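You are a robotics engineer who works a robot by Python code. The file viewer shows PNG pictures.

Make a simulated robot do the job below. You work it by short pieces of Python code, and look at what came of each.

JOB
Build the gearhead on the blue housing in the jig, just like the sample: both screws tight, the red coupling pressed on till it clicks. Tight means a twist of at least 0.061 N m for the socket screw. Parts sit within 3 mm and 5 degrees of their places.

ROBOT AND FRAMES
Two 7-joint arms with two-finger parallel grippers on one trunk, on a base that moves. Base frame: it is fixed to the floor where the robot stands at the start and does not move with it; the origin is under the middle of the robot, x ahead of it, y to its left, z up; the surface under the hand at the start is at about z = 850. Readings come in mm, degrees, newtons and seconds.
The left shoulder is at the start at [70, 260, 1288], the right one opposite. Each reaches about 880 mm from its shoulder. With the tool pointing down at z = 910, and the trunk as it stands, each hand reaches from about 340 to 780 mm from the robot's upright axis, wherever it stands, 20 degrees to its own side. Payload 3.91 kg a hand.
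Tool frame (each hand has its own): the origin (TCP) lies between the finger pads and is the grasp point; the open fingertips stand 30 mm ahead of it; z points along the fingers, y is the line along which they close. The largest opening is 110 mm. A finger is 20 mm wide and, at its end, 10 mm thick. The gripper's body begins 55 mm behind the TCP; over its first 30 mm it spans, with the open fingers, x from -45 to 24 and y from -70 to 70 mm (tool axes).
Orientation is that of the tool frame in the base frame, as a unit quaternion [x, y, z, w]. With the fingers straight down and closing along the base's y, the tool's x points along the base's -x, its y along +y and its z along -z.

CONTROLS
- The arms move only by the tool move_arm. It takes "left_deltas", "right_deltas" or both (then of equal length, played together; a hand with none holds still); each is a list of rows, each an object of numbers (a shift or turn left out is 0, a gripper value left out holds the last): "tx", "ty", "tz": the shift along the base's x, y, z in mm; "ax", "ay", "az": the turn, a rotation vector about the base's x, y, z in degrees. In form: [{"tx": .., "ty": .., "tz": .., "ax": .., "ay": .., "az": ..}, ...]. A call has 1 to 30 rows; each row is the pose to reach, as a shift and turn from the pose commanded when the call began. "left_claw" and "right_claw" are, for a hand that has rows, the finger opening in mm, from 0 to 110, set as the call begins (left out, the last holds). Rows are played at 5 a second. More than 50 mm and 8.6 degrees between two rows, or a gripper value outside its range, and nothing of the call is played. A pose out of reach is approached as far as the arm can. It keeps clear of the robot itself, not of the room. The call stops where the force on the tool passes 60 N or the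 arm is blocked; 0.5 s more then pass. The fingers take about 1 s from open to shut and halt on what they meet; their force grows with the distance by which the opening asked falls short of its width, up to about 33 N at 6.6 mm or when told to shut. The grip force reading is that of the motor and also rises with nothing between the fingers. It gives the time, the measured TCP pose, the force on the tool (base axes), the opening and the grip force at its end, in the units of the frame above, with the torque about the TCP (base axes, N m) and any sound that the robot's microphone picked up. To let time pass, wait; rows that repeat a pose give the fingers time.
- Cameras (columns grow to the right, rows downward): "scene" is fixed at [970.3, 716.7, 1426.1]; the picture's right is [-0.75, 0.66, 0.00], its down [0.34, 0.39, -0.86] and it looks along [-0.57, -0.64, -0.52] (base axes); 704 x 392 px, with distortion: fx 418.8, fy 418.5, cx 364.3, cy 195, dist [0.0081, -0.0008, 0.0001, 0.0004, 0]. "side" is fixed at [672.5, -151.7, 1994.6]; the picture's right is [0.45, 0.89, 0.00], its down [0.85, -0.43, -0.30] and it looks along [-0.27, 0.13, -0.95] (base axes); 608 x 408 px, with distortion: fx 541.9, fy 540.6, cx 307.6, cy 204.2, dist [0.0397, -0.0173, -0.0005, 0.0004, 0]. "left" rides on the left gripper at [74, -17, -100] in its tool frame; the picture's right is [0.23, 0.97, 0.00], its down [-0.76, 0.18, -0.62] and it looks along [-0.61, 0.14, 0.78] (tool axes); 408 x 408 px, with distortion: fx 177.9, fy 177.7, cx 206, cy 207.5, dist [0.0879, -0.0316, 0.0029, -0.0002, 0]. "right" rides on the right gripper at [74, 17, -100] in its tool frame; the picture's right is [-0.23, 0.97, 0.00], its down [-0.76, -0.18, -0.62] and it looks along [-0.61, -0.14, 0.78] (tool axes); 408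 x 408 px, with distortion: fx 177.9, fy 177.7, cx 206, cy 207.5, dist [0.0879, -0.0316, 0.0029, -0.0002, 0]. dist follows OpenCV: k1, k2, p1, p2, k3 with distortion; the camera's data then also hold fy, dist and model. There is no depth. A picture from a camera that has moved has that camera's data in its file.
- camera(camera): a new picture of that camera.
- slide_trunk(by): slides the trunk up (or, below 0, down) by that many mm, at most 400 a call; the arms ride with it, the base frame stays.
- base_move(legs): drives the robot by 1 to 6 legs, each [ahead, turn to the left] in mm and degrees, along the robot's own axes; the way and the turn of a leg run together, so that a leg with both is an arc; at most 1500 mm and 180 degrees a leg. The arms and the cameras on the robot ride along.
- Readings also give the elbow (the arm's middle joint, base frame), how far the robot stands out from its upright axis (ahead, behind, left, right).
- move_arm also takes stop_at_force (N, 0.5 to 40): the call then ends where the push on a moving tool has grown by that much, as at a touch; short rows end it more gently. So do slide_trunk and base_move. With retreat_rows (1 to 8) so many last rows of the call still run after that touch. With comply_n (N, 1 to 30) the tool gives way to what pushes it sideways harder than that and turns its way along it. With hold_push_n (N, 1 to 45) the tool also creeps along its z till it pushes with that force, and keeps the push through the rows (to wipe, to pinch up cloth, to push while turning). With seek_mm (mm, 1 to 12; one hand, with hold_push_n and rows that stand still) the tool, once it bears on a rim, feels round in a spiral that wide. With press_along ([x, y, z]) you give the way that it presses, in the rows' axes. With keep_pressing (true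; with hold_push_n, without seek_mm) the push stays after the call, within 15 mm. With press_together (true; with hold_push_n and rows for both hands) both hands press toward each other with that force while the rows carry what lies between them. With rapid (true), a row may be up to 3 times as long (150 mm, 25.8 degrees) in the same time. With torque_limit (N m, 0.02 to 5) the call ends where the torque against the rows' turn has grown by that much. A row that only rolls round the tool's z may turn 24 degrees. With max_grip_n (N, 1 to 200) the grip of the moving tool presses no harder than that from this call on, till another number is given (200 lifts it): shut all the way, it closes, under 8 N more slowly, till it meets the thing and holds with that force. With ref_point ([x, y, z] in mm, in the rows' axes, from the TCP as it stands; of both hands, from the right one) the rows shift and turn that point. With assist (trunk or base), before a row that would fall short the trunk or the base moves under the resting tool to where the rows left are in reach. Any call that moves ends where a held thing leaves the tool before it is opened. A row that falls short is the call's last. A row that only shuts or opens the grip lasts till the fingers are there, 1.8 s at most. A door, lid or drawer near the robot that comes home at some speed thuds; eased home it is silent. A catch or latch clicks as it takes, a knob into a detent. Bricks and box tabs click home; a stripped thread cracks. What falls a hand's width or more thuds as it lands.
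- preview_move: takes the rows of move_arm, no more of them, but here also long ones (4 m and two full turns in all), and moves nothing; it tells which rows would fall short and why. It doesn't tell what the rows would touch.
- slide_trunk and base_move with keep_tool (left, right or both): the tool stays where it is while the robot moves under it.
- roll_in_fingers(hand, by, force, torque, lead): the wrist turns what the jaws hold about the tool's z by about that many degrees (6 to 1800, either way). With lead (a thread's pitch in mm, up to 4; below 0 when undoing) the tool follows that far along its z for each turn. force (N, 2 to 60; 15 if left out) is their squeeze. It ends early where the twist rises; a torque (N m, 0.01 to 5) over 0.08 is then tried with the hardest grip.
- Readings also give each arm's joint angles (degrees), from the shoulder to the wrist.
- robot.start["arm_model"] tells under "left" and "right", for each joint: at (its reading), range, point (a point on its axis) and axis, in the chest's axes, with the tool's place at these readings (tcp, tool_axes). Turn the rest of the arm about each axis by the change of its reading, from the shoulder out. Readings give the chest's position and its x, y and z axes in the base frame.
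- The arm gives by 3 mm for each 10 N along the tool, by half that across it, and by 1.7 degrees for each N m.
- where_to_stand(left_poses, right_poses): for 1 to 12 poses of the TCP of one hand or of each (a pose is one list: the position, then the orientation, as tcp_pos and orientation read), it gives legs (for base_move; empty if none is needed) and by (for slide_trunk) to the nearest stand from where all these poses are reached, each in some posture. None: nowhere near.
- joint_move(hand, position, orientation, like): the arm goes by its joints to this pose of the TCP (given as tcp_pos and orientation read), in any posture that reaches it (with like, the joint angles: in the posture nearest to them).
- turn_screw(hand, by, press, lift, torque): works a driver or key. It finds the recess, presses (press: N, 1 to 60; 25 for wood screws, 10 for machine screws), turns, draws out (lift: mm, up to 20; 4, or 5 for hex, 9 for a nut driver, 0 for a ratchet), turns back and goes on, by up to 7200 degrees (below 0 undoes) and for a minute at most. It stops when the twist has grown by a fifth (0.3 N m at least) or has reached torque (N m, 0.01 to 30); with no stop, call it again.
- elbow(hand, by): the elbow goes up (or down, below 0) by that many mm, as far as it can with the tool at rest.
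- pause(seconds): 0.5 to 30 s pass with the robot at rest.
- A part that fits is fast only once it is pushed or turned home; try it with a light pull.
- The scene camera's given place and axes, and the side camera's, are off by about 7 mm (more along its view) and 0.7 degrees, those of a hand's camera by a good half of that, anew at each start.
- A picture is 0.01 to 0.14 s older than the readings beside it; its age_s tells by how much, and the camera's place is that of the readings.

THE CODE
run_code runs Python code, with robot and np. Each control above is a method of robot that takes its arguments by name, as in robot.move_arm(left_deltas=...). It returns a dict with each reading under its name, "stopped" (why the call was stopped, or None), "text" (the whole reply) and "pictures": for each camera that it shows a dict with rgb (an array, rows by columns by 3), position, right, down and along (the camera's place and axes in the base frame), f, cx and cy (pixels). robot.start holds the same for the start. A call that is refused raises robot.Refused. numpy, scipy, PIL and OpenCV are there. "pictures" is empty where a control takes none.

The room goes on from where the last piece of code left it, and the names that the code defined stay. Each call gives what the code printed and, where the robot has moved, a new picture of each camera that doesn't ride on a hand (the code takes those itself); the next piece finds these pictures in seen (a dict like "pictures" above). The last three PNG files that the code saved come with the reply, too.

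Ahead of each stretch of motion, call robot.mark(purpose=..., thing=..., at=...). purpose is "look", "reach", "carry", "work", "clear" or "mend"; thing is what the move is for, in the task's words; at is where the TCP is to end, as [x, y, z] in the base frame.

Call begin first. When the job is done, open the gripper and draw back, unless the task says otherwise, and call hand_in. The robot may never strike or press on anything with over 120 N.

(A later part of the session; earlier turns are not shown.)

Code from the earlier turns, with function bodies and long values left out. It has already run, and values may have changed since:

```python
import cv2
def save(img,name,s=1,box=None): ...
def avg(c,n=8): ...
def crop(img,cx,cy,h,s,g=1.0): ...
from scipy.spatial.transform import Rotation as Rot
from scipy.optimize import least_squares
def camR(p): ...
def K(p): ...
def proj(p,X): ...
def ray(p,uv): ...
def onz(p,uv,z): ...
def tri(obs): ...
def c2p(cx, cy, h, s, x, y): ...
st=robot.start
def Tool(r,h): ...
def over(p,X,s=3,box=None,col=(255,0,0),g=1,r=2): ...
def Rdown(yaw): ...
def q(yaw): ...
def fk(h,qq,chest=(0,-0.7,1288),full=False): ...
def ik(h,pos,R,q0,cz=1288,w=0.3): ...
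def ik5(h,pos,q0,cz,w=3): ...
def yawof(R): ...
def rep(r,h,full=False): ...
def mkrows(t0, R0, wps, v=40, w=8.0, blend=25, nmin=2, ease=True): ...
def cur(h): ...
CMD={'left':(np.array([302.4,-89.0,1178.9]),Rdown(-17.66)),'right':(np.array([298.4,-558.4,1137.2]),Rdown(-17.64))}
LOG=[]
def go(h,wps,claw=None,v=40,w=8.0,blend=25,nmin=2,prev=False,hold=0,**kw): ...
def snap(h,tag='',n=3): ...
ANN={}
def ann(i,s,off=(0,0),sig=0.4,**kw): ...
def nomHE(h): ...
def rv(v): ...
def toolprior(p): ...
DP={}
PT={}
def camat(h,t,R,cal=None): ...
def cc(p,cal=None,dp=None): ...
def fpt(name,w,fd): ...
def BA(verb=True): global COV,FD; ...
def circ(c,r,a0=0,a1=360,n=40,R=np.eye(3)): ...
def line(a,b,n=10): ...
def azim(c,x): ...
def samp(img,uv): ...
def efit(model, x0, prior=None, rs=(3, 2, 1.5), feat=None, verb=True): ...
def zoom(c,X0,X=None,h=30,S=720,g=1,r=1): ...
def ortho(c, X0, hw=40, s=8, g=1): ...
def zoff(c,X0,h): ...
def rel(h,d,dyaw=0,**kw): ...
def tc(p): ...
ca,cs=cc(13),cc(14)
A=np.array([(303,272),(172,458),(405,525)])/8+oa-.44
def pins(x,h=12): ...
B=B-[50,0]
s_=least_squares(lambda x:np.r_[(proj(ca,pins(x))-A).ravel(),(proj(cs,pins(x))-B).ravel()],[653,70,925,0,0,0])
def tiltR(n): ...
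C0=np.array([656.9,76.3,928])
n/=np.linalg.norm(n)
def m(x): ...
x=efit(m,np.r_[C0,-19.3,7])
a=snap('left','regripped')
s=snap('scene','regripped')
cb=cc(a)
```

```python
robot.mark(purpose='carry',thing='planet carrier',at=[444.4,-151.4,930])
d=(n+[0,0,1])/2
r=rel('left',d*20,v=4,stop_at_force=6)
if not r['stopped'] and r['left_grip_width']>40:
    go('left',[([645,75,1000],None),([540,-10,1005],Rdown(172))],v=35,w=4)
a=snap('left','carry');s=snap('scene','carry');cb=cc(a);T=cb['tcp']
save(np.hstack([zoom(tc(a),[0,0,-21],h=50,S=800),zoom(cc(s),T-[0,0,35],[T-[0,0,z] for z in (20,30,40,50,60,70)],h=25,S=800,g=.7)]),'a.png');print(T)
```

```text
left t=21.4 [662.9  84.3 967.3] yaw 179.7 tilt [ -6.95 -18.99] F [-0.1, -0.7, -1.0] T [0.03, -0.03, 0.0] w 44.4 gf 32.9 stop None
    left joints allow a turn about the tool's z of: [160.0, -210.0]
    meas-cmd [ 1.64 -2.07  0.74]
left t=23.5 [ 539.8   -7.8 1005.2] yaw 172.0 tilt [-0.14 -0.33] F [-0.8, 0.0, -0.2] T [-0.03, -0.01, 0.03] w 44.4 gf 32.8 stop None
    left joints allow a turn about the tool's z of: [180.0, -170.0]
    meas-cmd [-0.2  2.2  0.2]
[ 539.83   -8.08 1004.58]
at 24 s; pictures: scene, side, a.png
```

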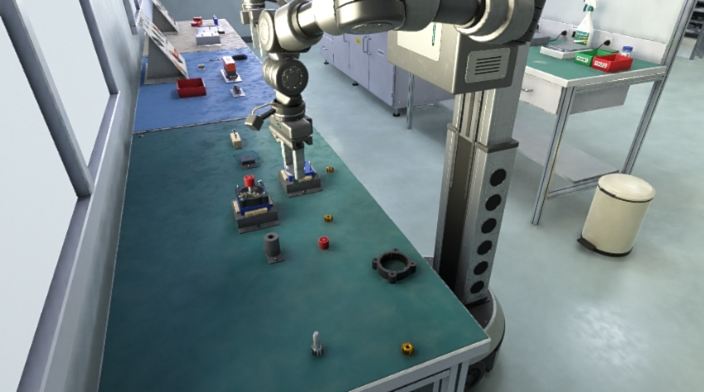

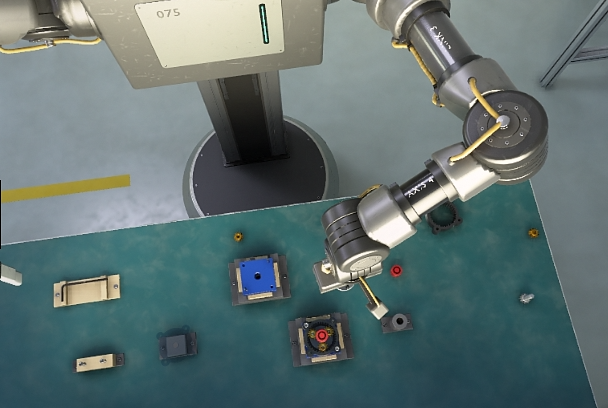

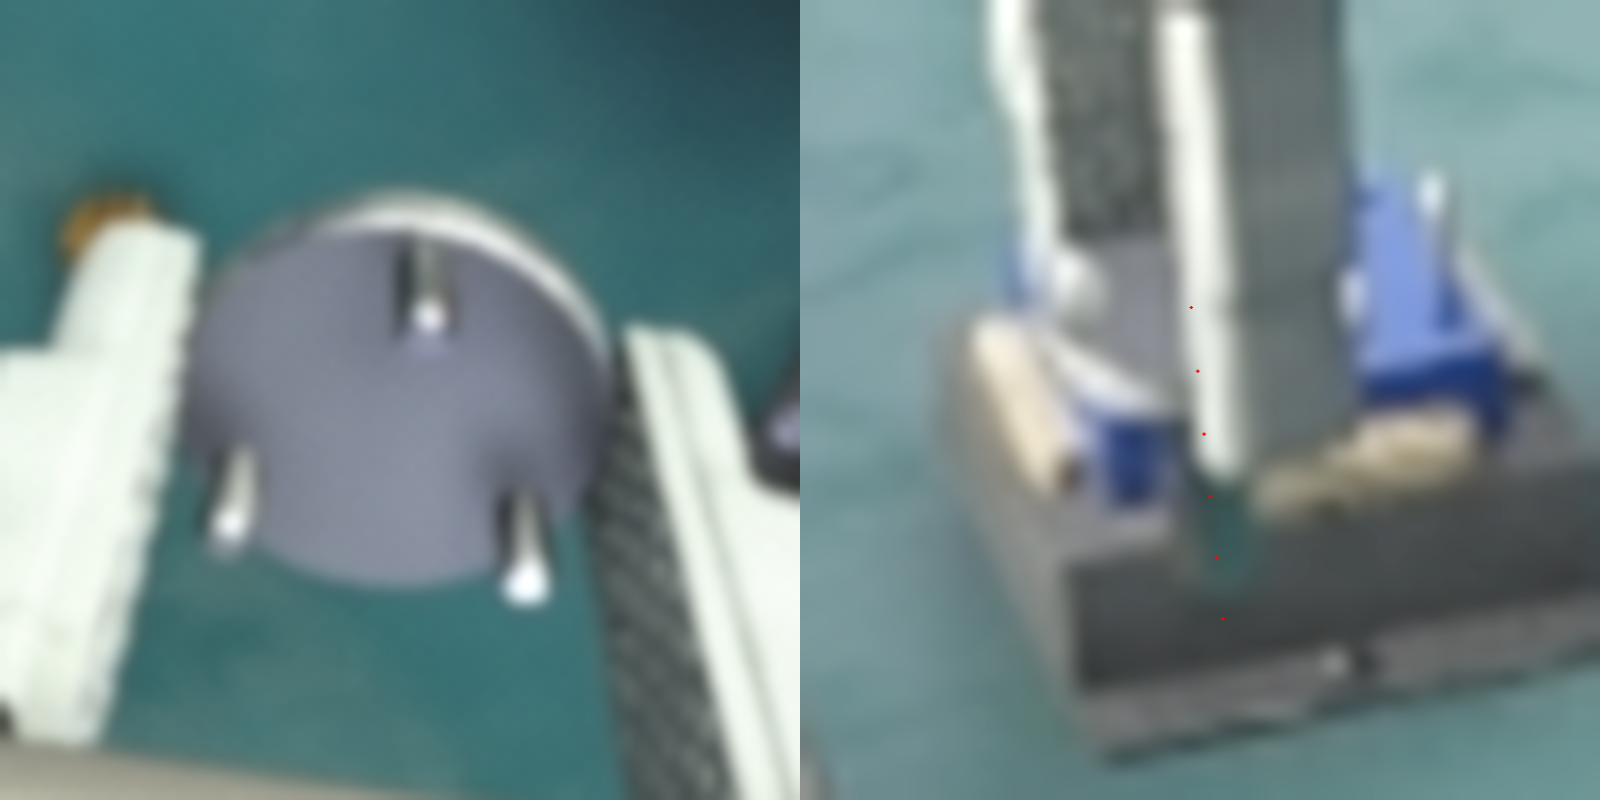

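```python
go('left',[([448,-146,1003],Rdown(160)),([444.4,-151.4,985],None)],v=40,blend=12)
a=snap('left','over bore');s=snap('scene','over bore');sd=snap('side','over bore');cb=cc(a);T=cb['tcp']
ax=[T-[0,0,z] for z in (20,30,40,50,60)]
HP=[PT[k] for k in('bore','hA','hB','dowC','dowD','jC')]
save(np.hstack([zoom(cc(sd),T-[0,0,55],ax,h=25,S=800,g=.7),zoom(cc(s),T-[0,0,55],ax,h=25,S=800,g=.7)]),'a.png');print(T,a['i'])
save(over(cb,HP,6,(100,40,300,220)),'b.png')
```

```text
left t=25.2 [ 445.6 -154.5  983.7] yaw 160.1 tilt [ 0. -0.] F [-1.0, 0.2, -0.4] T [-0.03, -0.02, -0.01] w 44.4 gf 33.2 stop None
    left joints allow a turn about the tool's z of: [190.0, -170.0]
    meas-cmd [ 1.2 -3.1 -1.3]
[ 445.11 -154.19  983.27] 21
at 25 s; pictures: scene, side, a.png, b.png
```

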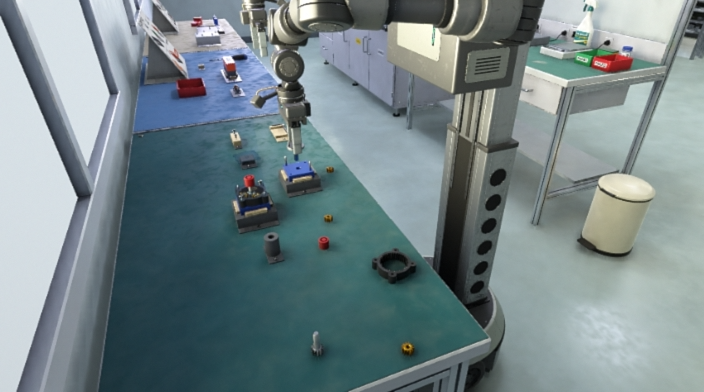

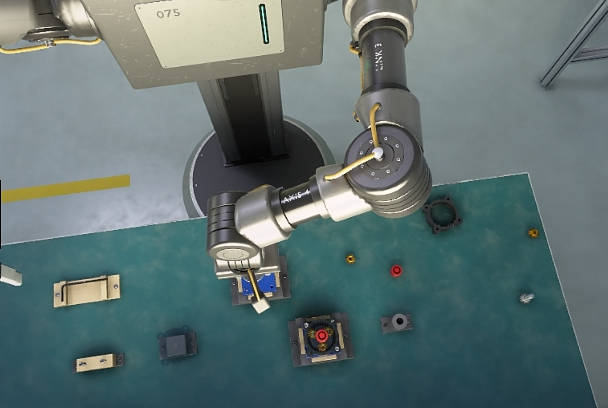

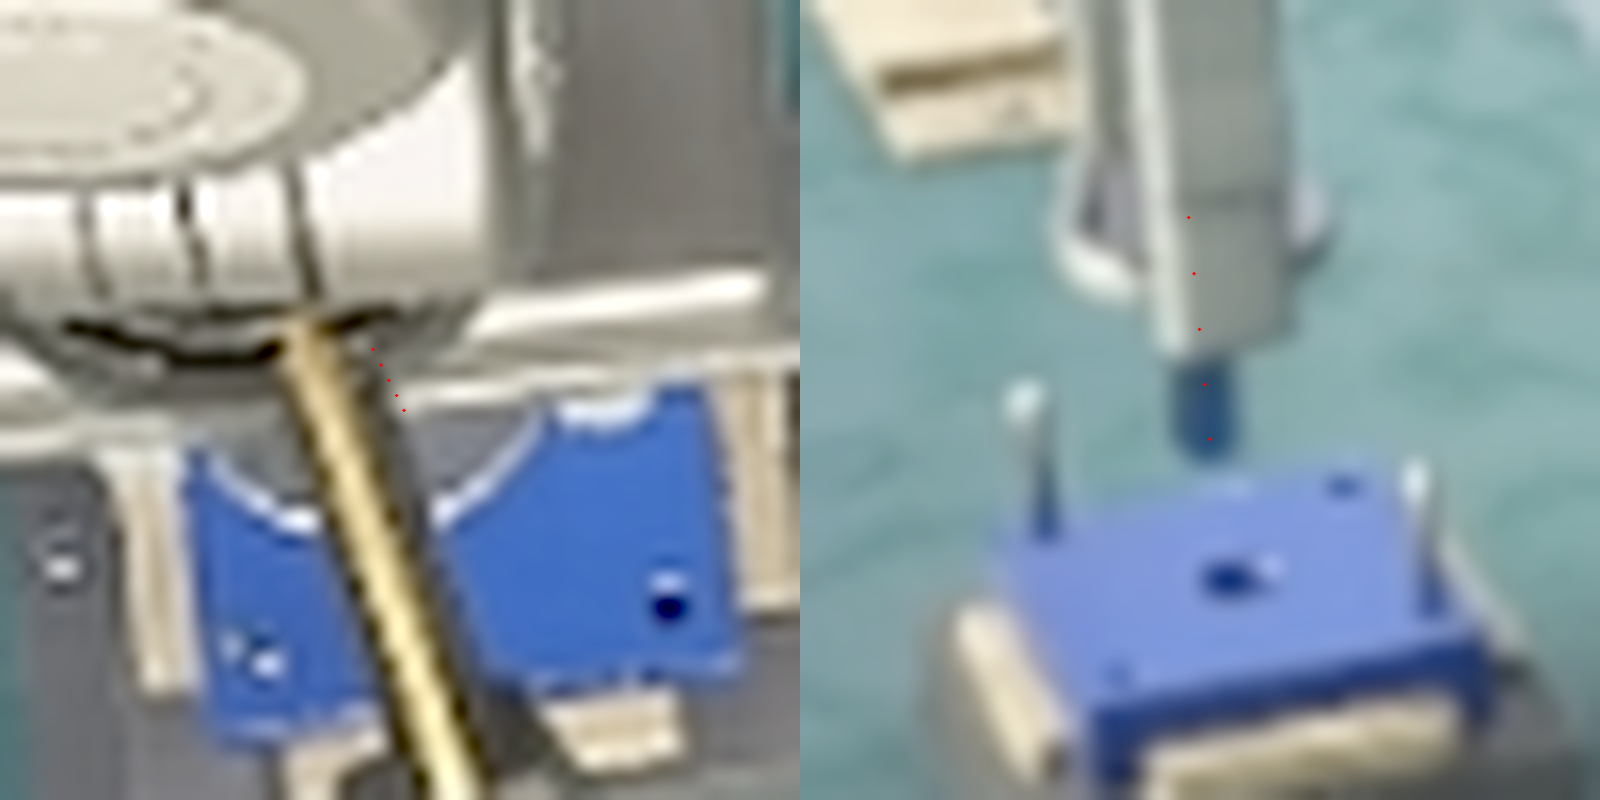

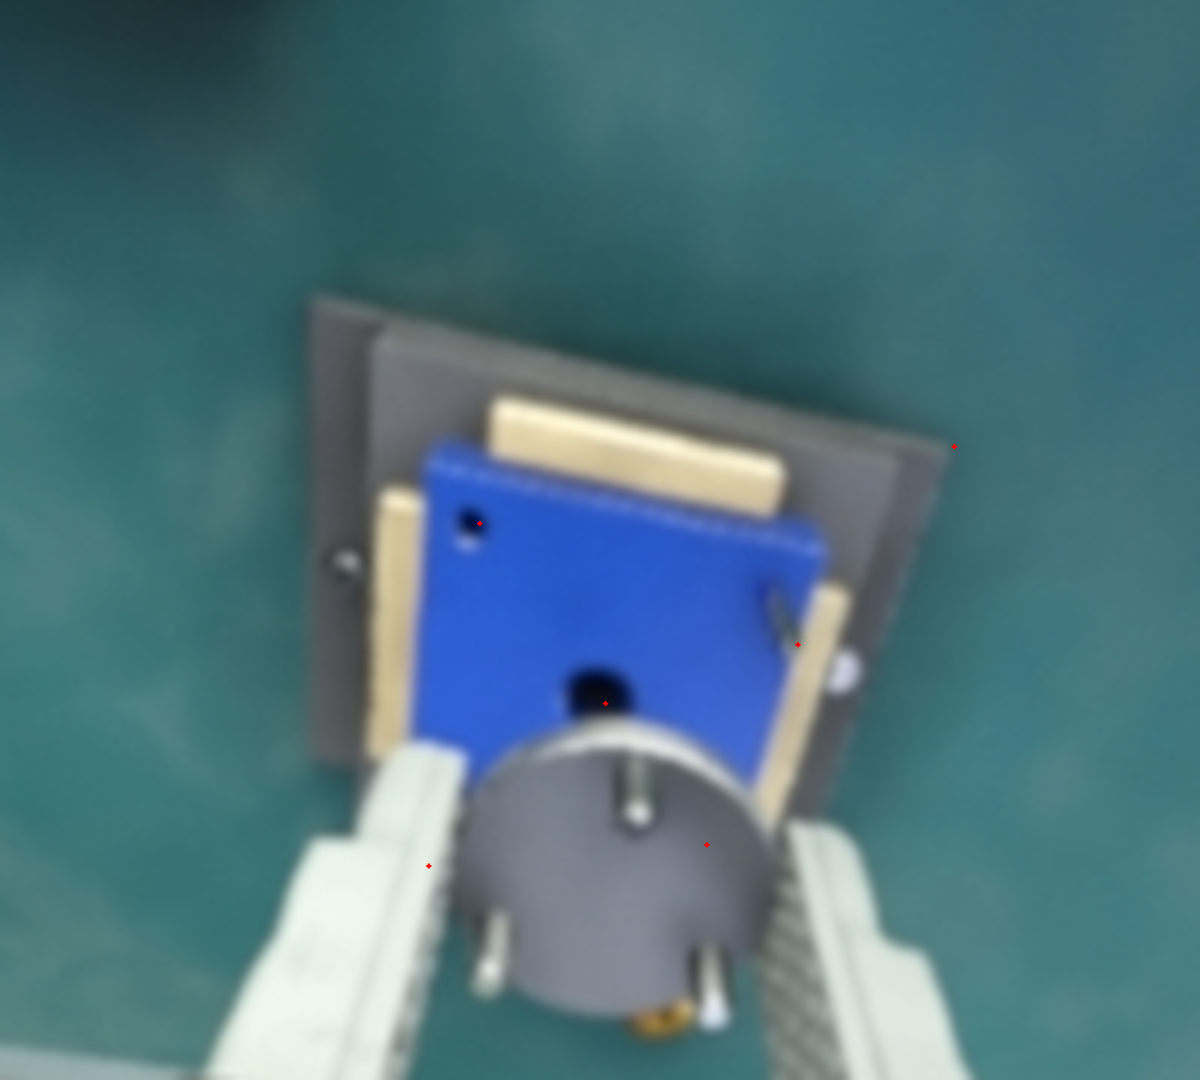

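```python
ann(21,6,(100,40),hB=(470,527),bore=(599,702,.7),jC=(951,445,.6),jigbolt=(346,565,.6))
BA(['bore','hA','hB','dowC','dowD'])
def Jac(h,r):
    qq=np.array(r[h+'_joint angles']);A=np.array(r['chest axes']).T;T0,R0=fk(h,qq,(0,0,0));J=[]
    for i in range(7):
        q2=qq.copy();q2[i]+=.1;T,R=fk(h,q2,(0,0,0));J.append(np.r_[A@(T-T0),A@Rot.from_matrix(R@R0.T).as_rotvec(degrees=True)]*10)
    return np.array(J).T,A@T0+r['chest position']
qp=np.array(st['left_joint angles'])
for h,cmd,r in LOG:
    qq=np.array(r['left_joint angles']);J,T=Jac(h,r)
    print('dq',qq-qp,'err',np.array(r['left_tcp_pos'])-cmd[0],'fk-meas',T-r['left_tcp_pos'],r['chest position']);qp=qq
print(J)
```

```text
cost 81.75030476952342 dof 145 FD [-0.33  0.47 -0.  ]
left [ 3.45  0.93 -6.55  0.12 -0.43 -0.42] [0.76 0.32 0.84 0.17 0.09 0.1 ]
right [-2.6   1.5   3.79  0.12 -0.44 -0.19] [0.74 0.6  0.68 0.23 0.21 0.1 ]
scene [ -7.74  -0.57 -10.76   0.18   0.32   0.02] [2.91 3.48 3.97 0.21 0.19 0.2 ]
side [-2.03  3.95  0.5  -0.49  0.06  0.05] [4.93 4.31 2.79 0.26 0.21 0.14]
bore [ 444.3  -150.92  898.01] [0.47 0.44 1.12]
dowC [ 461.41 -183.66  926.02] [1.17 0.74 1.75]
dowD [ 429.86 -117.69  925.76] [1.34 0.63 1.77]
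hA [ 412.06 -167.38  898.4 ] [0.5  0.48 1.12]
hB [ 477.39 -134.25  898.28] [0.46 0.4  1.12]
dq [-18.5   2.2 -15.4 -20.9  -4.6 -12.9  48.5] err [ 0.9  1.2 -0.4] fk-meas [-0.15  0.98  1.57] [0.0, 0.3, 1288.2]
dq [ -6.5   7.9  -1.7 -20.6  -6.    0.8  42. ] err [1.6 0.4 1. ] fk-meas [-0.03 -0.31  0.52] [0.1, -0.9, 1288.8]
dq [ -5.9  12.4  -4.9 -10.4   2.4  -1.8  28. ] err [1.  1.3 0.4] fk-meas [-0.6  -0.37  0.35] [0.1, -1.2, 1289.1]
dq [-6.4  0.  -0.4 -1.8  4.3 -4.4  0.5] err [ 0.6 -1.6 -0.8] fk-meas [-0.28 -0.1   1.02] [0.1, -1.3, 1289.1]
dq [ 0.2  0.5  0.   0.2  0.1  0.2 -0.4] err [ 0.9 -1.9  0.9] fk-meas [ 0.6   0.66 -0.38] [0.6, -0.7, 1288.3]
dq [ 6.8  1.6  2.5  4.4 -6.1  2.8  1.3] err [ 0.8  0.8 -0.2] fk-meas [ 1.42 -0.91  1.04] [1.2, -0.4, 1288.4]
dq [ -5.8  11.5   4.8  -3.8  10.7  11.7 -11.6] err [0.56 0.33 1.81] fk-meas [ 1.19 -1.47 -0.8 ] [1.2, -0.9, 1288.4]
dq [-2.1 -0.7  0.2 -0.3  1.4 -1.4  0.4] err [-0.66 -0.19  0.2 ] fk-meas [ 0.98 -0.18  0.43] [1.1, -0.6, 1288.4]
dq [-1.5 -0.7  0.  -1.   1.1 -0.5 -0.2] err [ 0.64 -0.27  0.01] fk-meas [ 0.05  0.09 -0.53] [1.1, -0.7, 1288.4]
dq [ 0.1 -0.1 -0.1 -0.1 -0.2  0.1 -0.1] err [ 1.04 -0.37  0.51] fk-meas [-0.35  0.52 -0.83] [1.2, -0.7, 1288.4]
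dq [ 2.   0.6  0.5  0.8 -1.8  0.8  0.2] err [ 1.64 -2.07  0.74] fk-meas [ 0.34  0.87 -0.57] [1.2, -0.8, 1288.4]
dq [  9.9 -16.4  -3.3  26.9  -9.7 -15.7  29.2] err [-0.2  2.2  0.2] fk-meas [ 1.7  -0.03 -1.05] [1.3, -0.6, 1288.5]
dq [ -3.8 -23.3   3.1  -8.3   0.   -0.2   4. ] err [ 1.2 -3.1 -1.3] fk-meas [ 0.78  0.11 -1.32] [1.7, -0.3, 1288.4]
[[ 5.09  6.36 -2.83 -5.27 -1.87 -3.03  0.  ]
 [-1.61  4.48 -5.65  2.19 -4.25  1.34  0.  ]
 [ 7.    0.65  4.29 -0.74  0.01  0.01 -0.  ]
 [-0.3  -0.13 -0.92  0.25 -0.91  0.4   0.  ]
 [-0.95  0.04  0.36  0.29  0.4   0.92  0.  ]
 [ 0.    0.99 -0.14 -0.92 -0.12 -0.    1.  ]]
at 25 s; pictures: none, as the robot has not moved
```

```python
def tops(i,z,hw=30,s=12): return ortho(tc(i),[0,0,z],hw,s)
def grid(im,hw=30,s=12,step=5,circles=()):
    im=im.copy();c=int(hw*s)
    for k in np.arange(-(hw//step)*step,hw+.1,step):
        for j in np.arange(-(hw//step)*step,hw+.1,step): cv2.circle(im,(int(c+k*s),int(c+j*s)),2 if (k or j) else 4,(255,0,0),-1)
    for x,y,r in circles: cv2.circle(im,(int(round((c+x*s)*16)),int(round((c-y*s)*16))),int(r*s*16),(255,255,0),1,cv2.LINE_AA,4)
    return im
pc=[(-18,0,2.5),(9,15.6,2.5),(9,-15.6,2.5)]
save(np.vstack([np.hstack([grid(tops(10,-25.7),circles=[(0,0,23)]+pc),grid(tops(10,-13),circles=pc)]),np.hstack([grid(tops(21,-20.5),circles=[(0,0,23)]+pc),grid(tops(21,-7.8),circles=pc)])]),'a.png')
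print(cc(21)['tcp'])
```

```text
[ 445.17 -154.56  983.18]
at 25 s; pictures: a.png
```

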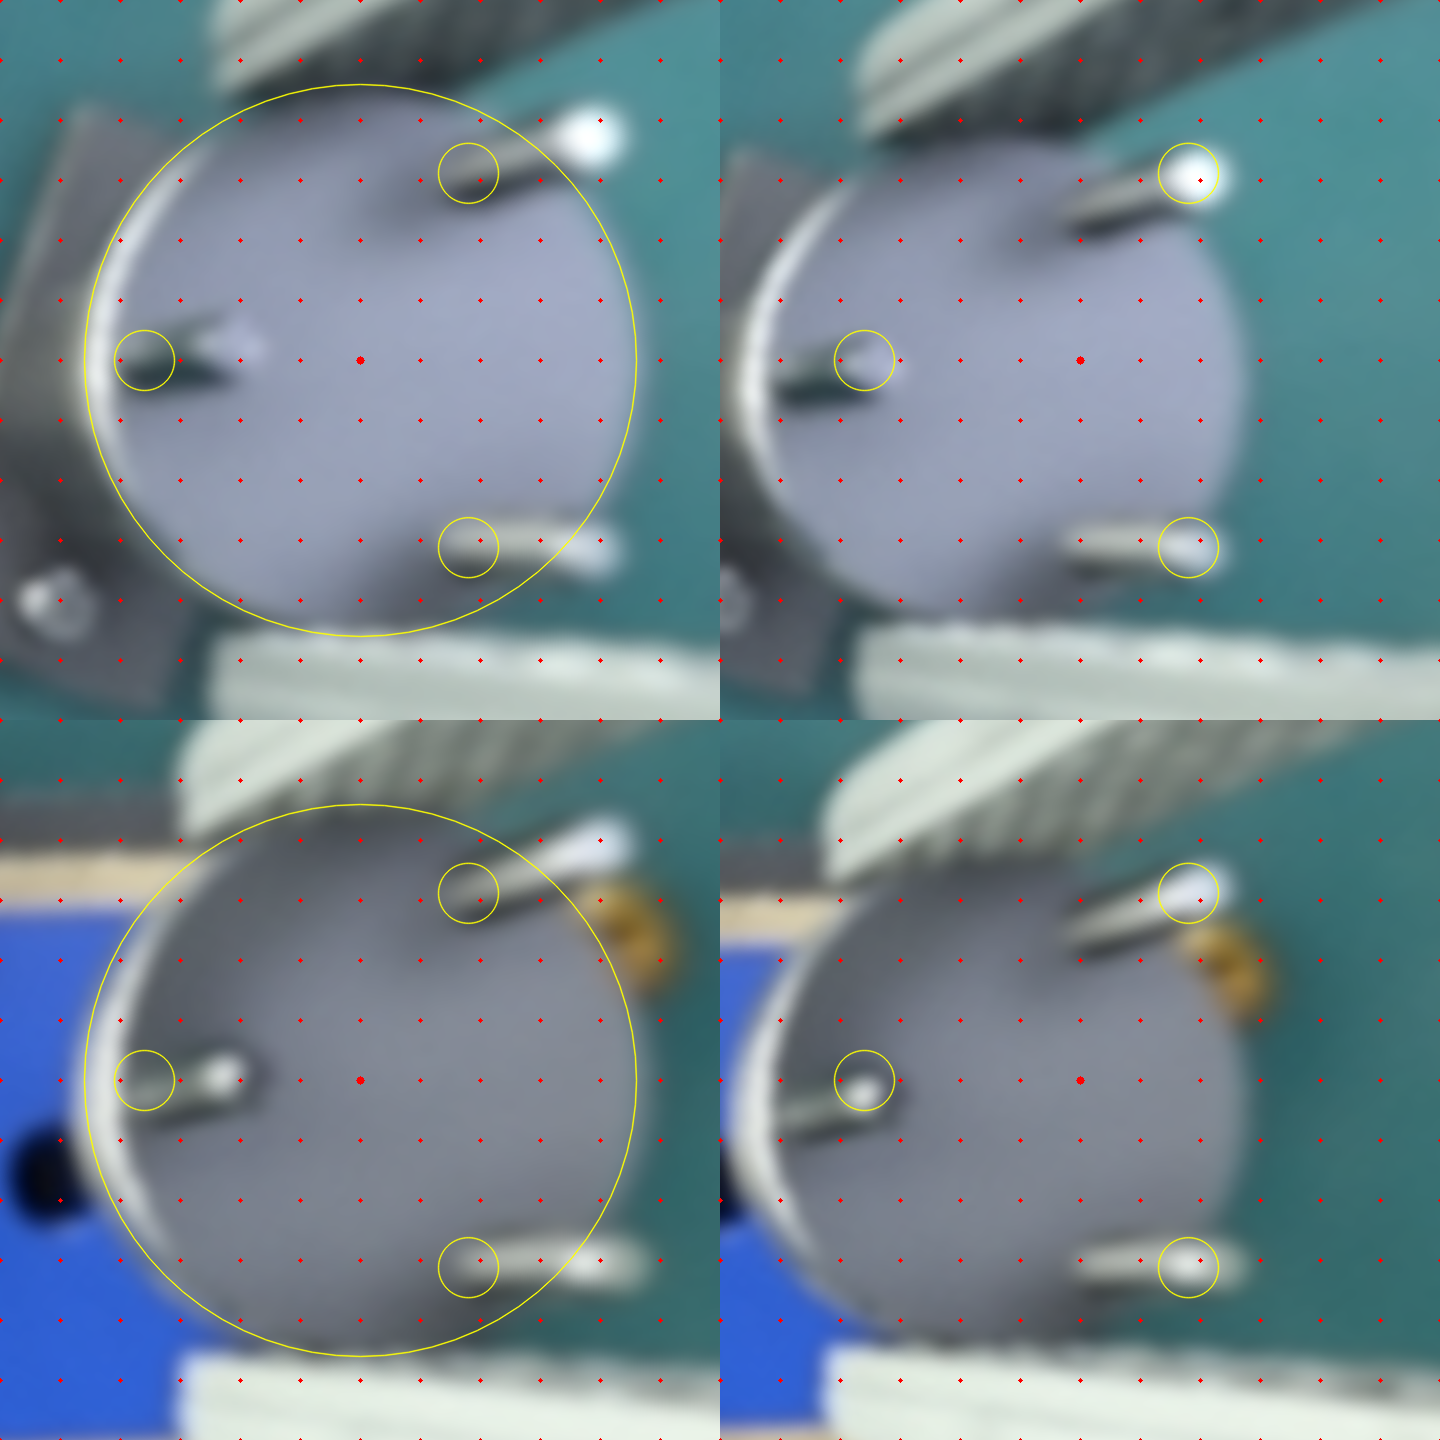

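```python
t,R=CMD['left']
go('left',[(t+[0,3.2,-10],None),(t+[0,3.2,-18],None)],v=8,blend=3)
a=snap('left','over bore');s=snap('scene','over bore');cb=cc(a);T=cb['tcp'];print(T)
H0=np.array([444.5,-150.9,898.1]);HY=-18.1
def hp(x,y,z=0): return H0+rv([0,0,HY])@np.array([x,y,z],float)
HC=[(*(hp(x,y)-H0)[:2],2.5) for x in(-26,26) for y in(-26,26)]
save(np.hstack([grid(ortho(cb,H0,40,10),40,10,10,HC+[(0,0,5.5)]),zoom(cc(s),T-[0,0,55],[T-[0,0,z] for z in (50,60)],h=25,S=800,g=.7)]),'a.png')
```

```text
left t=26.3 [ 446.5 -149.8  966.6] yaw 160.0 tilt [ 0. -0.] F [-0.2, -0.5, -0.6] T [-0.01, 0.04, 0.02] w 44.4 gf 32.8 stop None
    left joints allow a turn about the tool's z of: [190.0, -170.0]
    meas-cmd [ 2.1 -1.6 -0.4]
[ 445.58 -149.5   966.41]
at 26 s; pictures: scene, side, a.png
```

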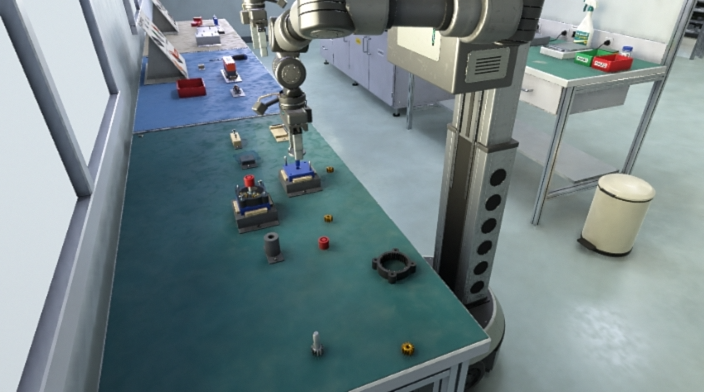

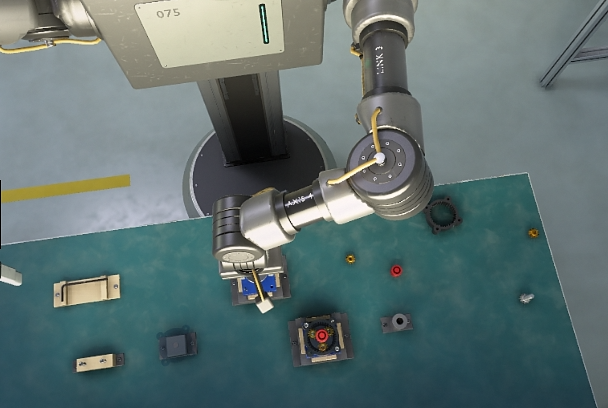

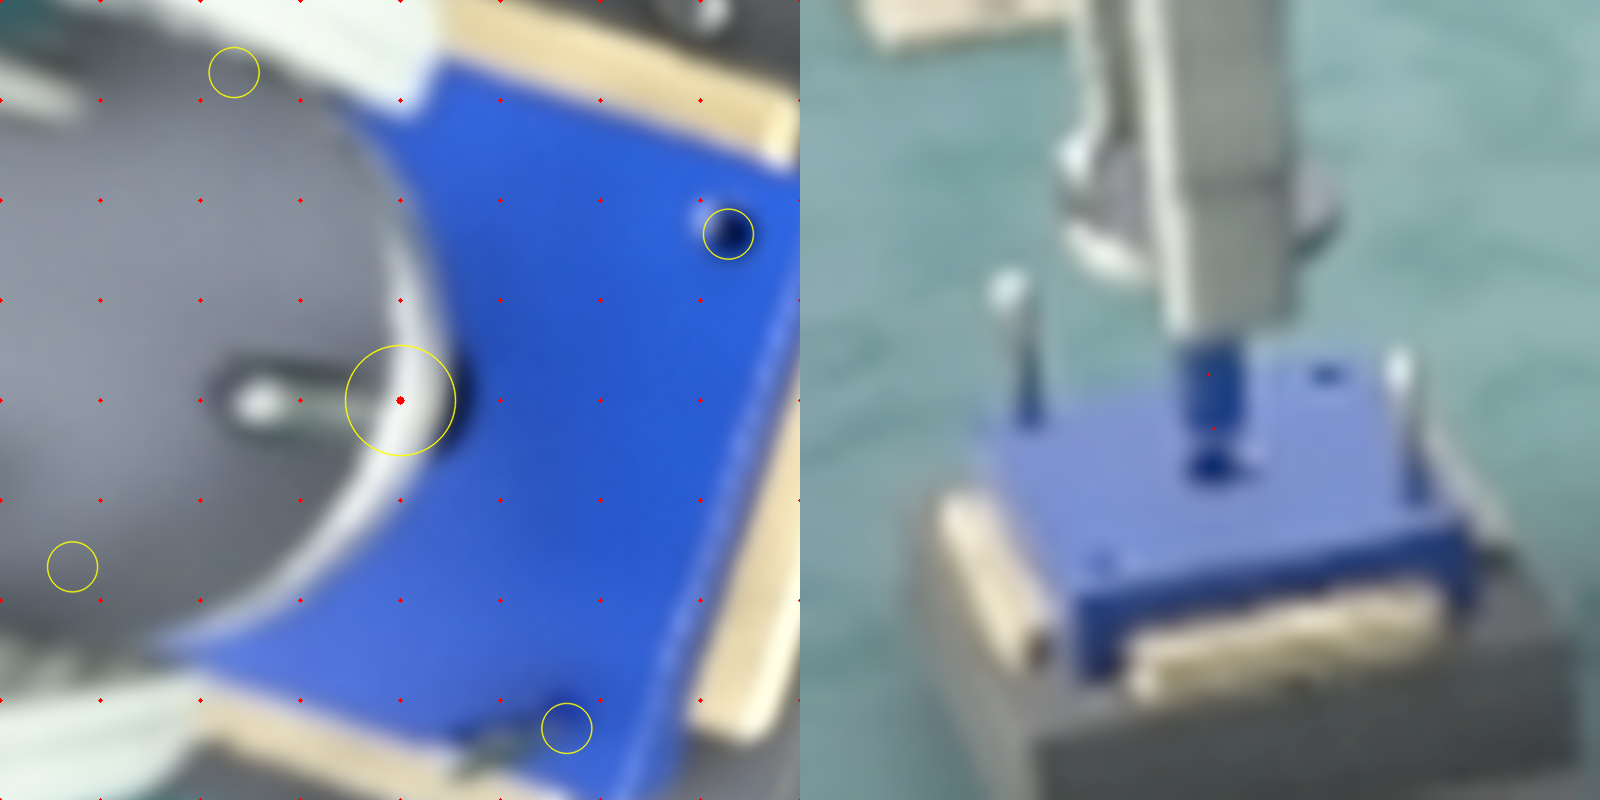

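```python
t,R=CMD['left']
r=go('left',[(t+[-0.2,-1.1,-4],None),(t+[-0.2,-1.1,-20],None)],v=3,blend=1,stop_at_force=4)
```

```text
left t=28.2 [ 445.7 -151.3  947.7] yaw 160.0 tilt [-0.13 -0.09] F [-1.4, -1.6, -0.5] T [-0.08, 0.07, -0.06] w 44.4 gf 32.7 stop None
    left joints allow a turn about the tool's z of: [190.0, -170.0]
    meas-cmd [ 1.5 -2.   0.7]
at 28 s; pictures: scene, side
```

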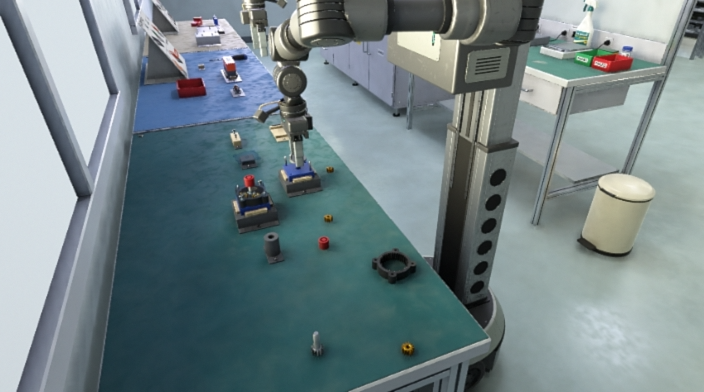

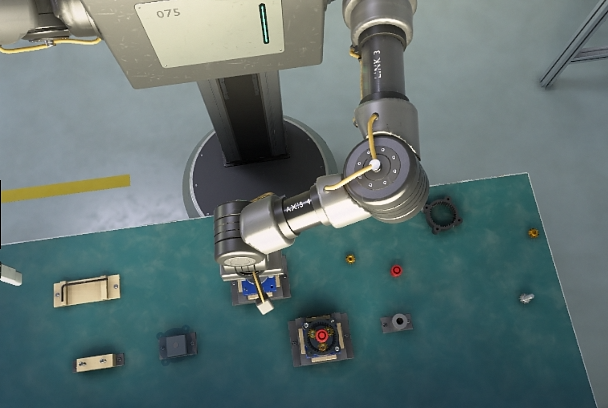

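```python
t,R=CMD['left']
rows=[dict(tx=-.3,ty=-.3,tz=-z) for z in (3,7,11,14,16,17,18,19,20,21,22)]
r=rep(robot.move_arm(left_deltas=rows,stop_at_force=3),'left')
a=snap('left','carrier down');print(cc(a)['tcp'])
```

```text
left t=31.0 [ 445.5 -151.   928.2] yaw 160.0 tilt [ 0.11 -0.02] F [1.6, -1.4, 1.4] T [-0.05, -0.08, -0.02] w 44.4 gf 32.9 stop stopped in row 11 (left hand): the force on the tool changed by as much as was asked; the commanded pose now lies on the row's line, as far along as the tool got
    left joints allow a turn about the tool's z of: [190.0, -170.0] | stopped in row 11 (left hand): the force on the tool changed by as much as was asked; the commanded pose now lies on the row's line, as far along as the tool got
[ 444.14 -150.55  928.07]
at 31 s; pictures: scene, side
```

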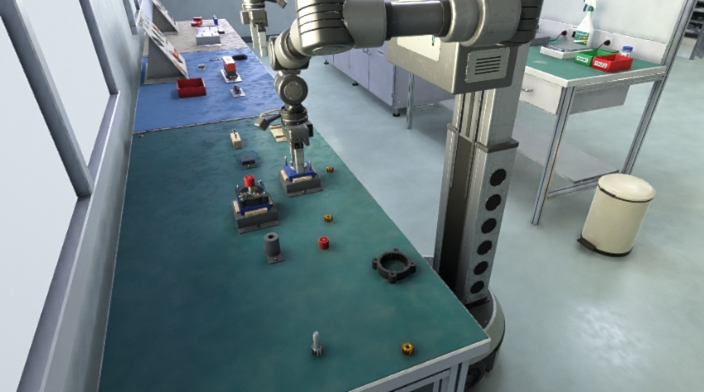

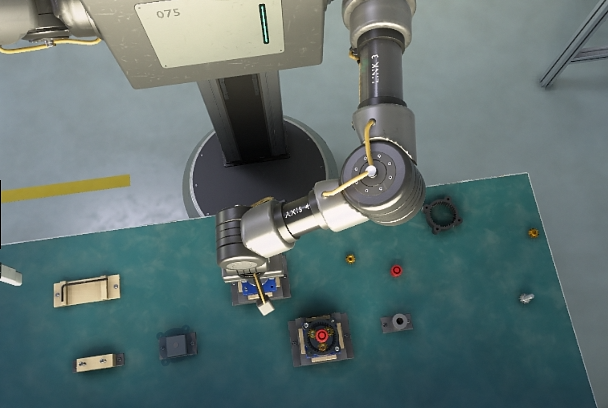

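```python
CMD['left']=(np.array([t[0]-.3,t[1]-.3,927.8]),R)
robot.mark(purpose='clear',thing='planet carrier',at=[444,-150,985])
rel('left',[0,0,1.0],claw=58,nmin=1,hold=1)
rel('left',[0,0,55],v=30)
a=snap('left','carrier placed');s=snap('scene','carrier placed');cb=cc(a)
save(np.hstack([grid(ortho(cb,H0+[0,0,4.5],40,10),40,10,10,[(0,0,23)]),zoom(cc(s),H0,h=25,S=800,g=.7)]),'a.png')
robot.mark(purpose='reach',thing='ring gear',at=[494.7,265.6,885])
go('left',[([460,-60,1000],None),([494.7,250,985],Rdown(175.7)),([494.7,265.6,945],None)],claw=86,v=45)
b=snap('left','over ring');cb=cc(b);print(a['i'],b['i'])
RC=np.array([494.7,265.6,868.3])
save(np.hstack([grid(ortho(cb,RC,50,8,.6),50,8,10,[(*(PT[k]-RC)[:2],2.5) for k in('r1','r2','r3','r4')]),zoom(cb,RC,h=50,S=800,g=.6)]),'b.png')
```

```text
left t=31.9 [ 443.9 -148.3  929. ] yaw 160.0 tilt [ 0.11 -0.02] F [-0.4, 0.2, -0.1] T [-0.01, 0.02, 0.01] w 57.8 gf 0.1 stop None
    left joints allow a turn about the tool's z of: [190.0, -170.0]
    meas-cmd [0.  1.3 0.2]
left t=33.1 [ 445.1 -148.9  983.2] yaw 160.0 tilt [ 0.11 -0.02] F [0.0, -1.2, -0.5] T [0.0, 0.04, -0.01] w 57.8 gf 0.2 stop None
    left joints allow a turn about the tool's z of: [190.0, -170.0]
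    meas-cmd [ 1.2  0.7 -0.6]
left t=35.9 [496.  268.8 944.1] yaw 175.6 tilt [ 0.22 -0.12] F [0.6, -0.9, -0.2] T [-0.01, -0.01, 0.02] w 85.6 gf 0.0 stop None
    left joints allow a turn about the tool's z of: [150.0, -190.0]
    meas-cmd [ 1.3  3.2 -0.9]
27 29
at 36 s; pictures: scene, side, a.png, b.png
```

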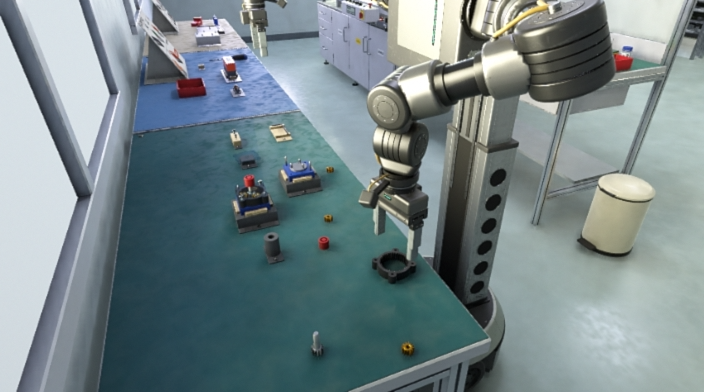

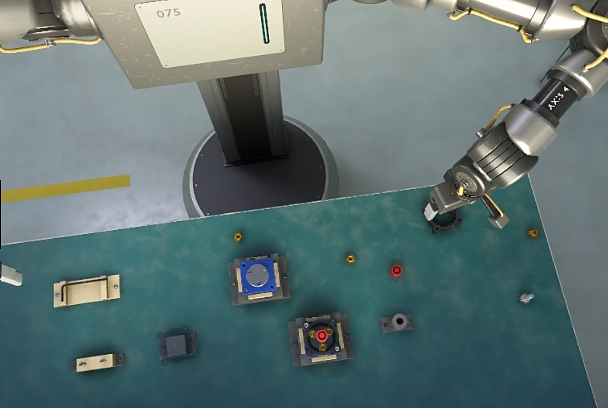

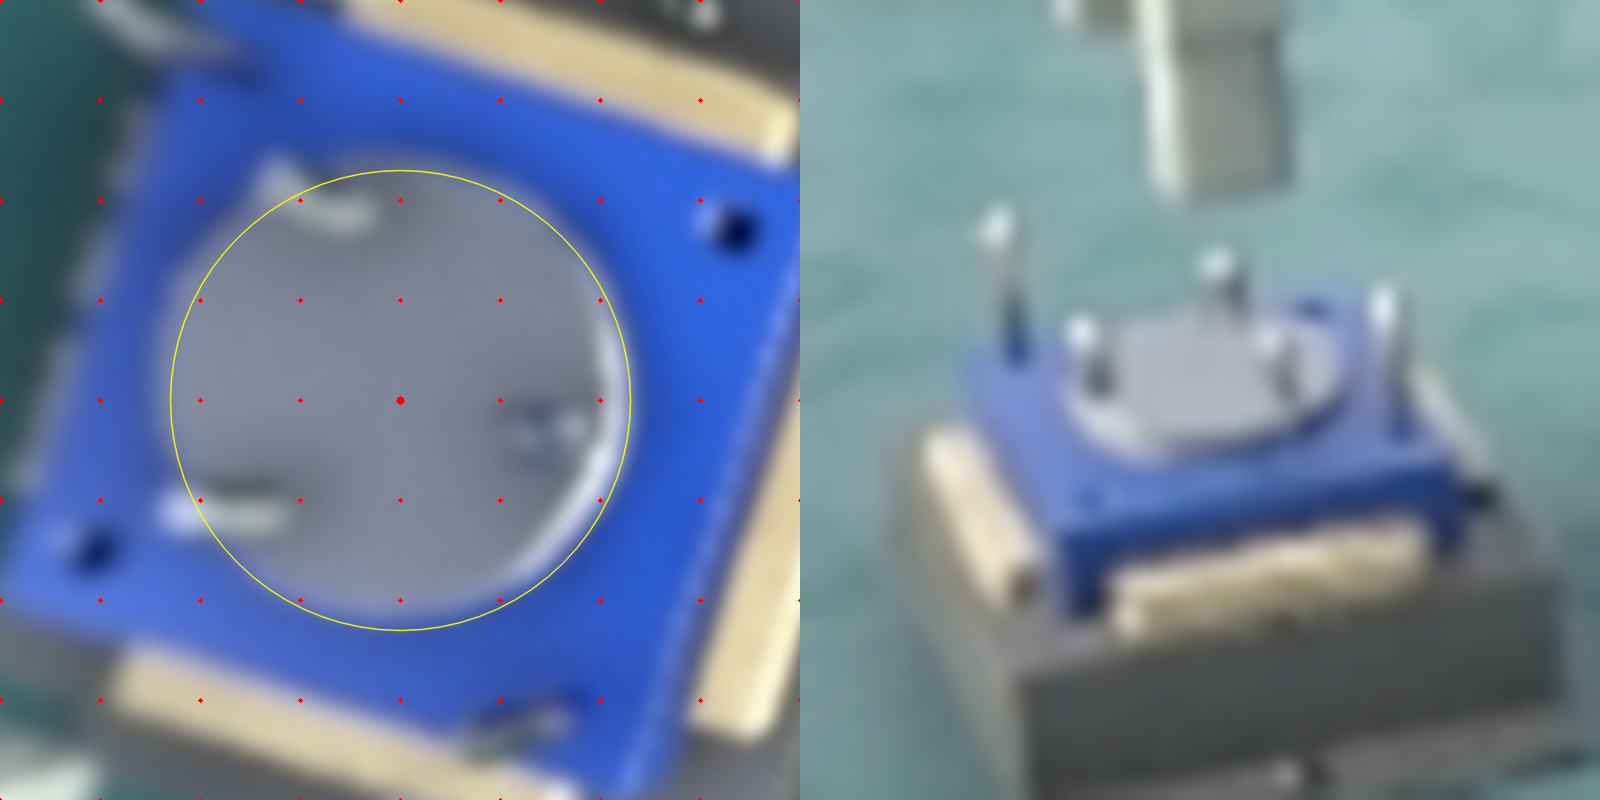

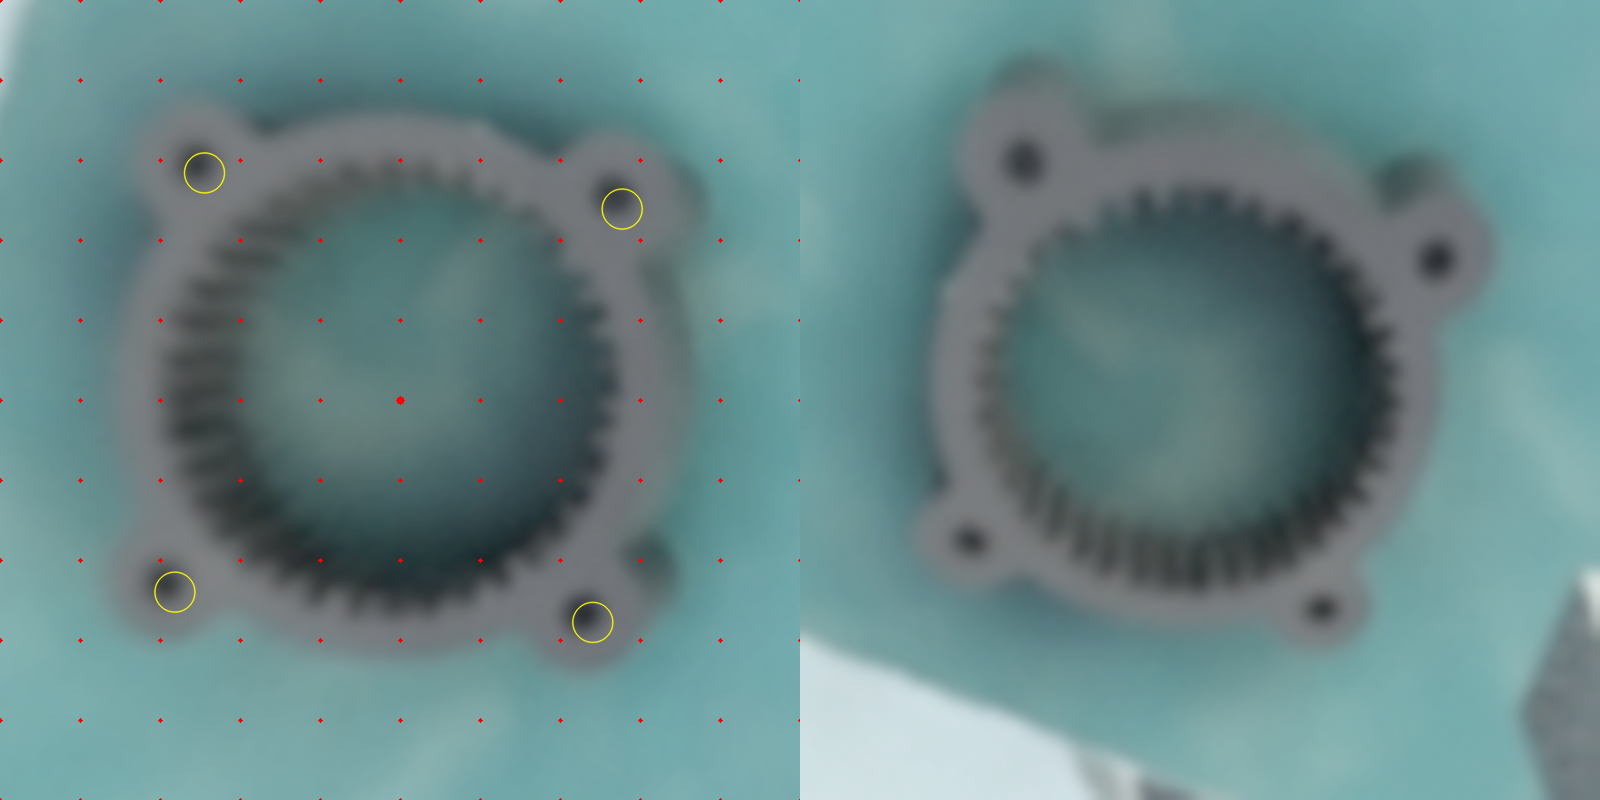

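```python
def blob(c,X,r=3.5,sign=-1,ch=None,it=3):
    # centre of a dark/bright round blob on the plane z=X[2]
    X=np.array(X,float)
    for k in range(it):
        im=ortho(c,X,r*1.4,8).astype(float);im=im.mean(2) if ch is None else im@np.array(ch,float);n=im.shape[0]
        a=(np.arange(n)+.5)/8-r*1.4;xx,yy=np.meshgrid(a,-a);M=xx**2+yy**2<(r*1.4)**2
        f=lambda p:(p[2]+p[5]*xx+p[6]*yy+p[3]*np.exp(-(((xx-p[0])**2+(yy-p[1])**2)/p[4]**2)**1.3)-im)[M]
        s=least_squares(f,[0,0,np.median(im),sign*30,r*.6,0,0]).x;X[:2]+=np.clip(s[:2],-2,2)
    return X,s[4],s[3]
def annX(i,k,X,sig=.3): ANN[(i,k)]=(*proj(cc(i),X)[0],sig)
for k in('r1','r2','r3','r4'):
    X,w_,A_=blob(cc(29),PT[k]+[-.8,.8,0]);print(k,X,w_,A_);annX(29,k,X,.25)
def holefit(c,X,r=3.2):
    # screw hole with chamfer: non-blue region
    return blob(c,X,r,-1,[-.5,-.5,1])[0]
for i in (6,7,21,24,27):
    for k in('hA','hB'):
        if k=='hA' and i in(21,24): continue
        X=holefit(cc(i),PT[k]);print(i,k,X-PT[k],blob(cc(i),PT[k],3.2,-1)[0]-PT[k]);annX(i,k,X,.35)
save(np.hstack([grid(ortho(cc(i),[490,-160,853.5],80,3.5),80,3.5,20,[(*(PT['jC']-[490,-160,0])[:2],2),(*(PT['jigbolt']-[490,-160,0])[:2],2)]) for i in (21,24,27)]),'a.png')
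BA(['r1','r2','r3','r4','hA','hB','bore']);print(DP)
```

```text
r1 [468.81 295.17 867.6 ] 2.744121588369093 -48.16948729085699
r2 [465.32 242.76 868.27] 2.768734532279906 -50.91707354186548
r3 [517.48 238.87 868.08] 2.658891220593943 -53.95293885211156
r4 [521.42 291.12 868.26] 2.770411355489656 -48.2975767465168
6 hA [-0.29  0.29  0.  ] [ 0.23 -0.1   0.  ]
6 hB [-0.24  0.16  0.  ] [ 0.23 -0.34  0.  ]
7 hA [2.   0.19 0.  ] [ 0.2  -0.04  0.  ]
7 hB [-1.98  0.51  0.  ] [ 0.51 -0.18  0.  ]
21 hB [-0.2   0.39  0.  ] [0.55 0.   0.  ]
24 hB [-0.27  0.41  0.  ] [ 0.65 -0.09  0.  ]
27 hA [-0.95  1.43  0.  ] [-0.22  0.93  0.  ]
27 hB [-0.76  1.03  0.  ] [-0.08  0.64  0.  ]
res 7 hA [0.16 1.01]
cost 97.1742250239636 dof 159 FD [-0.33  0.46  0.  ]
left [ 3.34  0.89 -6.49  0.11 -0.46 -0.41] [0.71 0.31 0.75 0.16 0.08 0.09]
right [-2.65  1.38  3.78  0.09 -0.48 -0.19] [0.71 0.58 0.65 0.22 0.2  0.1 ]
scene [-7.79  2.62 -8.67  0.21  0.38  0.04] [2.78 2.22 3.48 0.19 0.16 0.16]
side [-0.05  1.49  0.17 -0.66  0.    0.14] [4.81 3.8  2.53 0.24 0.2  0.1 ]
bore [ 444.18 -150.82  898.09] [0.44 0.38 1.06]
hA [ 411.79 -166.96  898.12] [0.43 0.37 1.04]
hB [ 477.02 -133.86  898.94] [0.38 0.28 1.04]
r1 [468.84 294.98 867.03] [0.83 0.5  1.49]
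r2 [465.35 242.48 867.75] [0.8  0.49 1.43]
r3 [517.58 238.6  867.45] [0.61 0.43 1.25]
r4 [521.37 290.82 867.39] [0.63 0.47 1.34]
{2: array([-0.21,  0.01, -0.08,  0.01,  0.05, -0.02]), 3: array([ 0.16,  0.1 ,  0.13,  0.04, -0.03, -0.01]), 4: array([ 0.05,  0.17, -0.  ,  0.03, -0.01,  0.01]), 5: array([-0.1 , -0.02, -0.08, -0.01,  0.03,  0.01]), 6: array([-0.15,  0.4 ,  0.04,  0.01,  0.01,  0.06]), 7: array([ 0.17,  0.02,  0.04,  0.03, -0.01, -0.01]), 8: array([-0.1 ,  0.35,  0.22,  0.05,  0.04, -0.03]), 9: array([ 0.09, -0.28, -0.01, -0.01,  0.01, -0.  ]), 21: array([-0.16, -0.17,  0.  , -0.01,  0.01, -0.  ]), 24: array([-0.15,  0.04,  0.05,  0.  ,  0.01,  0.  ]), 27: array([ 0.23, -0.47, -0.14, -0.02, -0.02,  0.01]), 29: array([ 0.19, -0.19, -0.13, -0.01, -0.01, -0.  ])}
at 36 s; pictures: a.png
```

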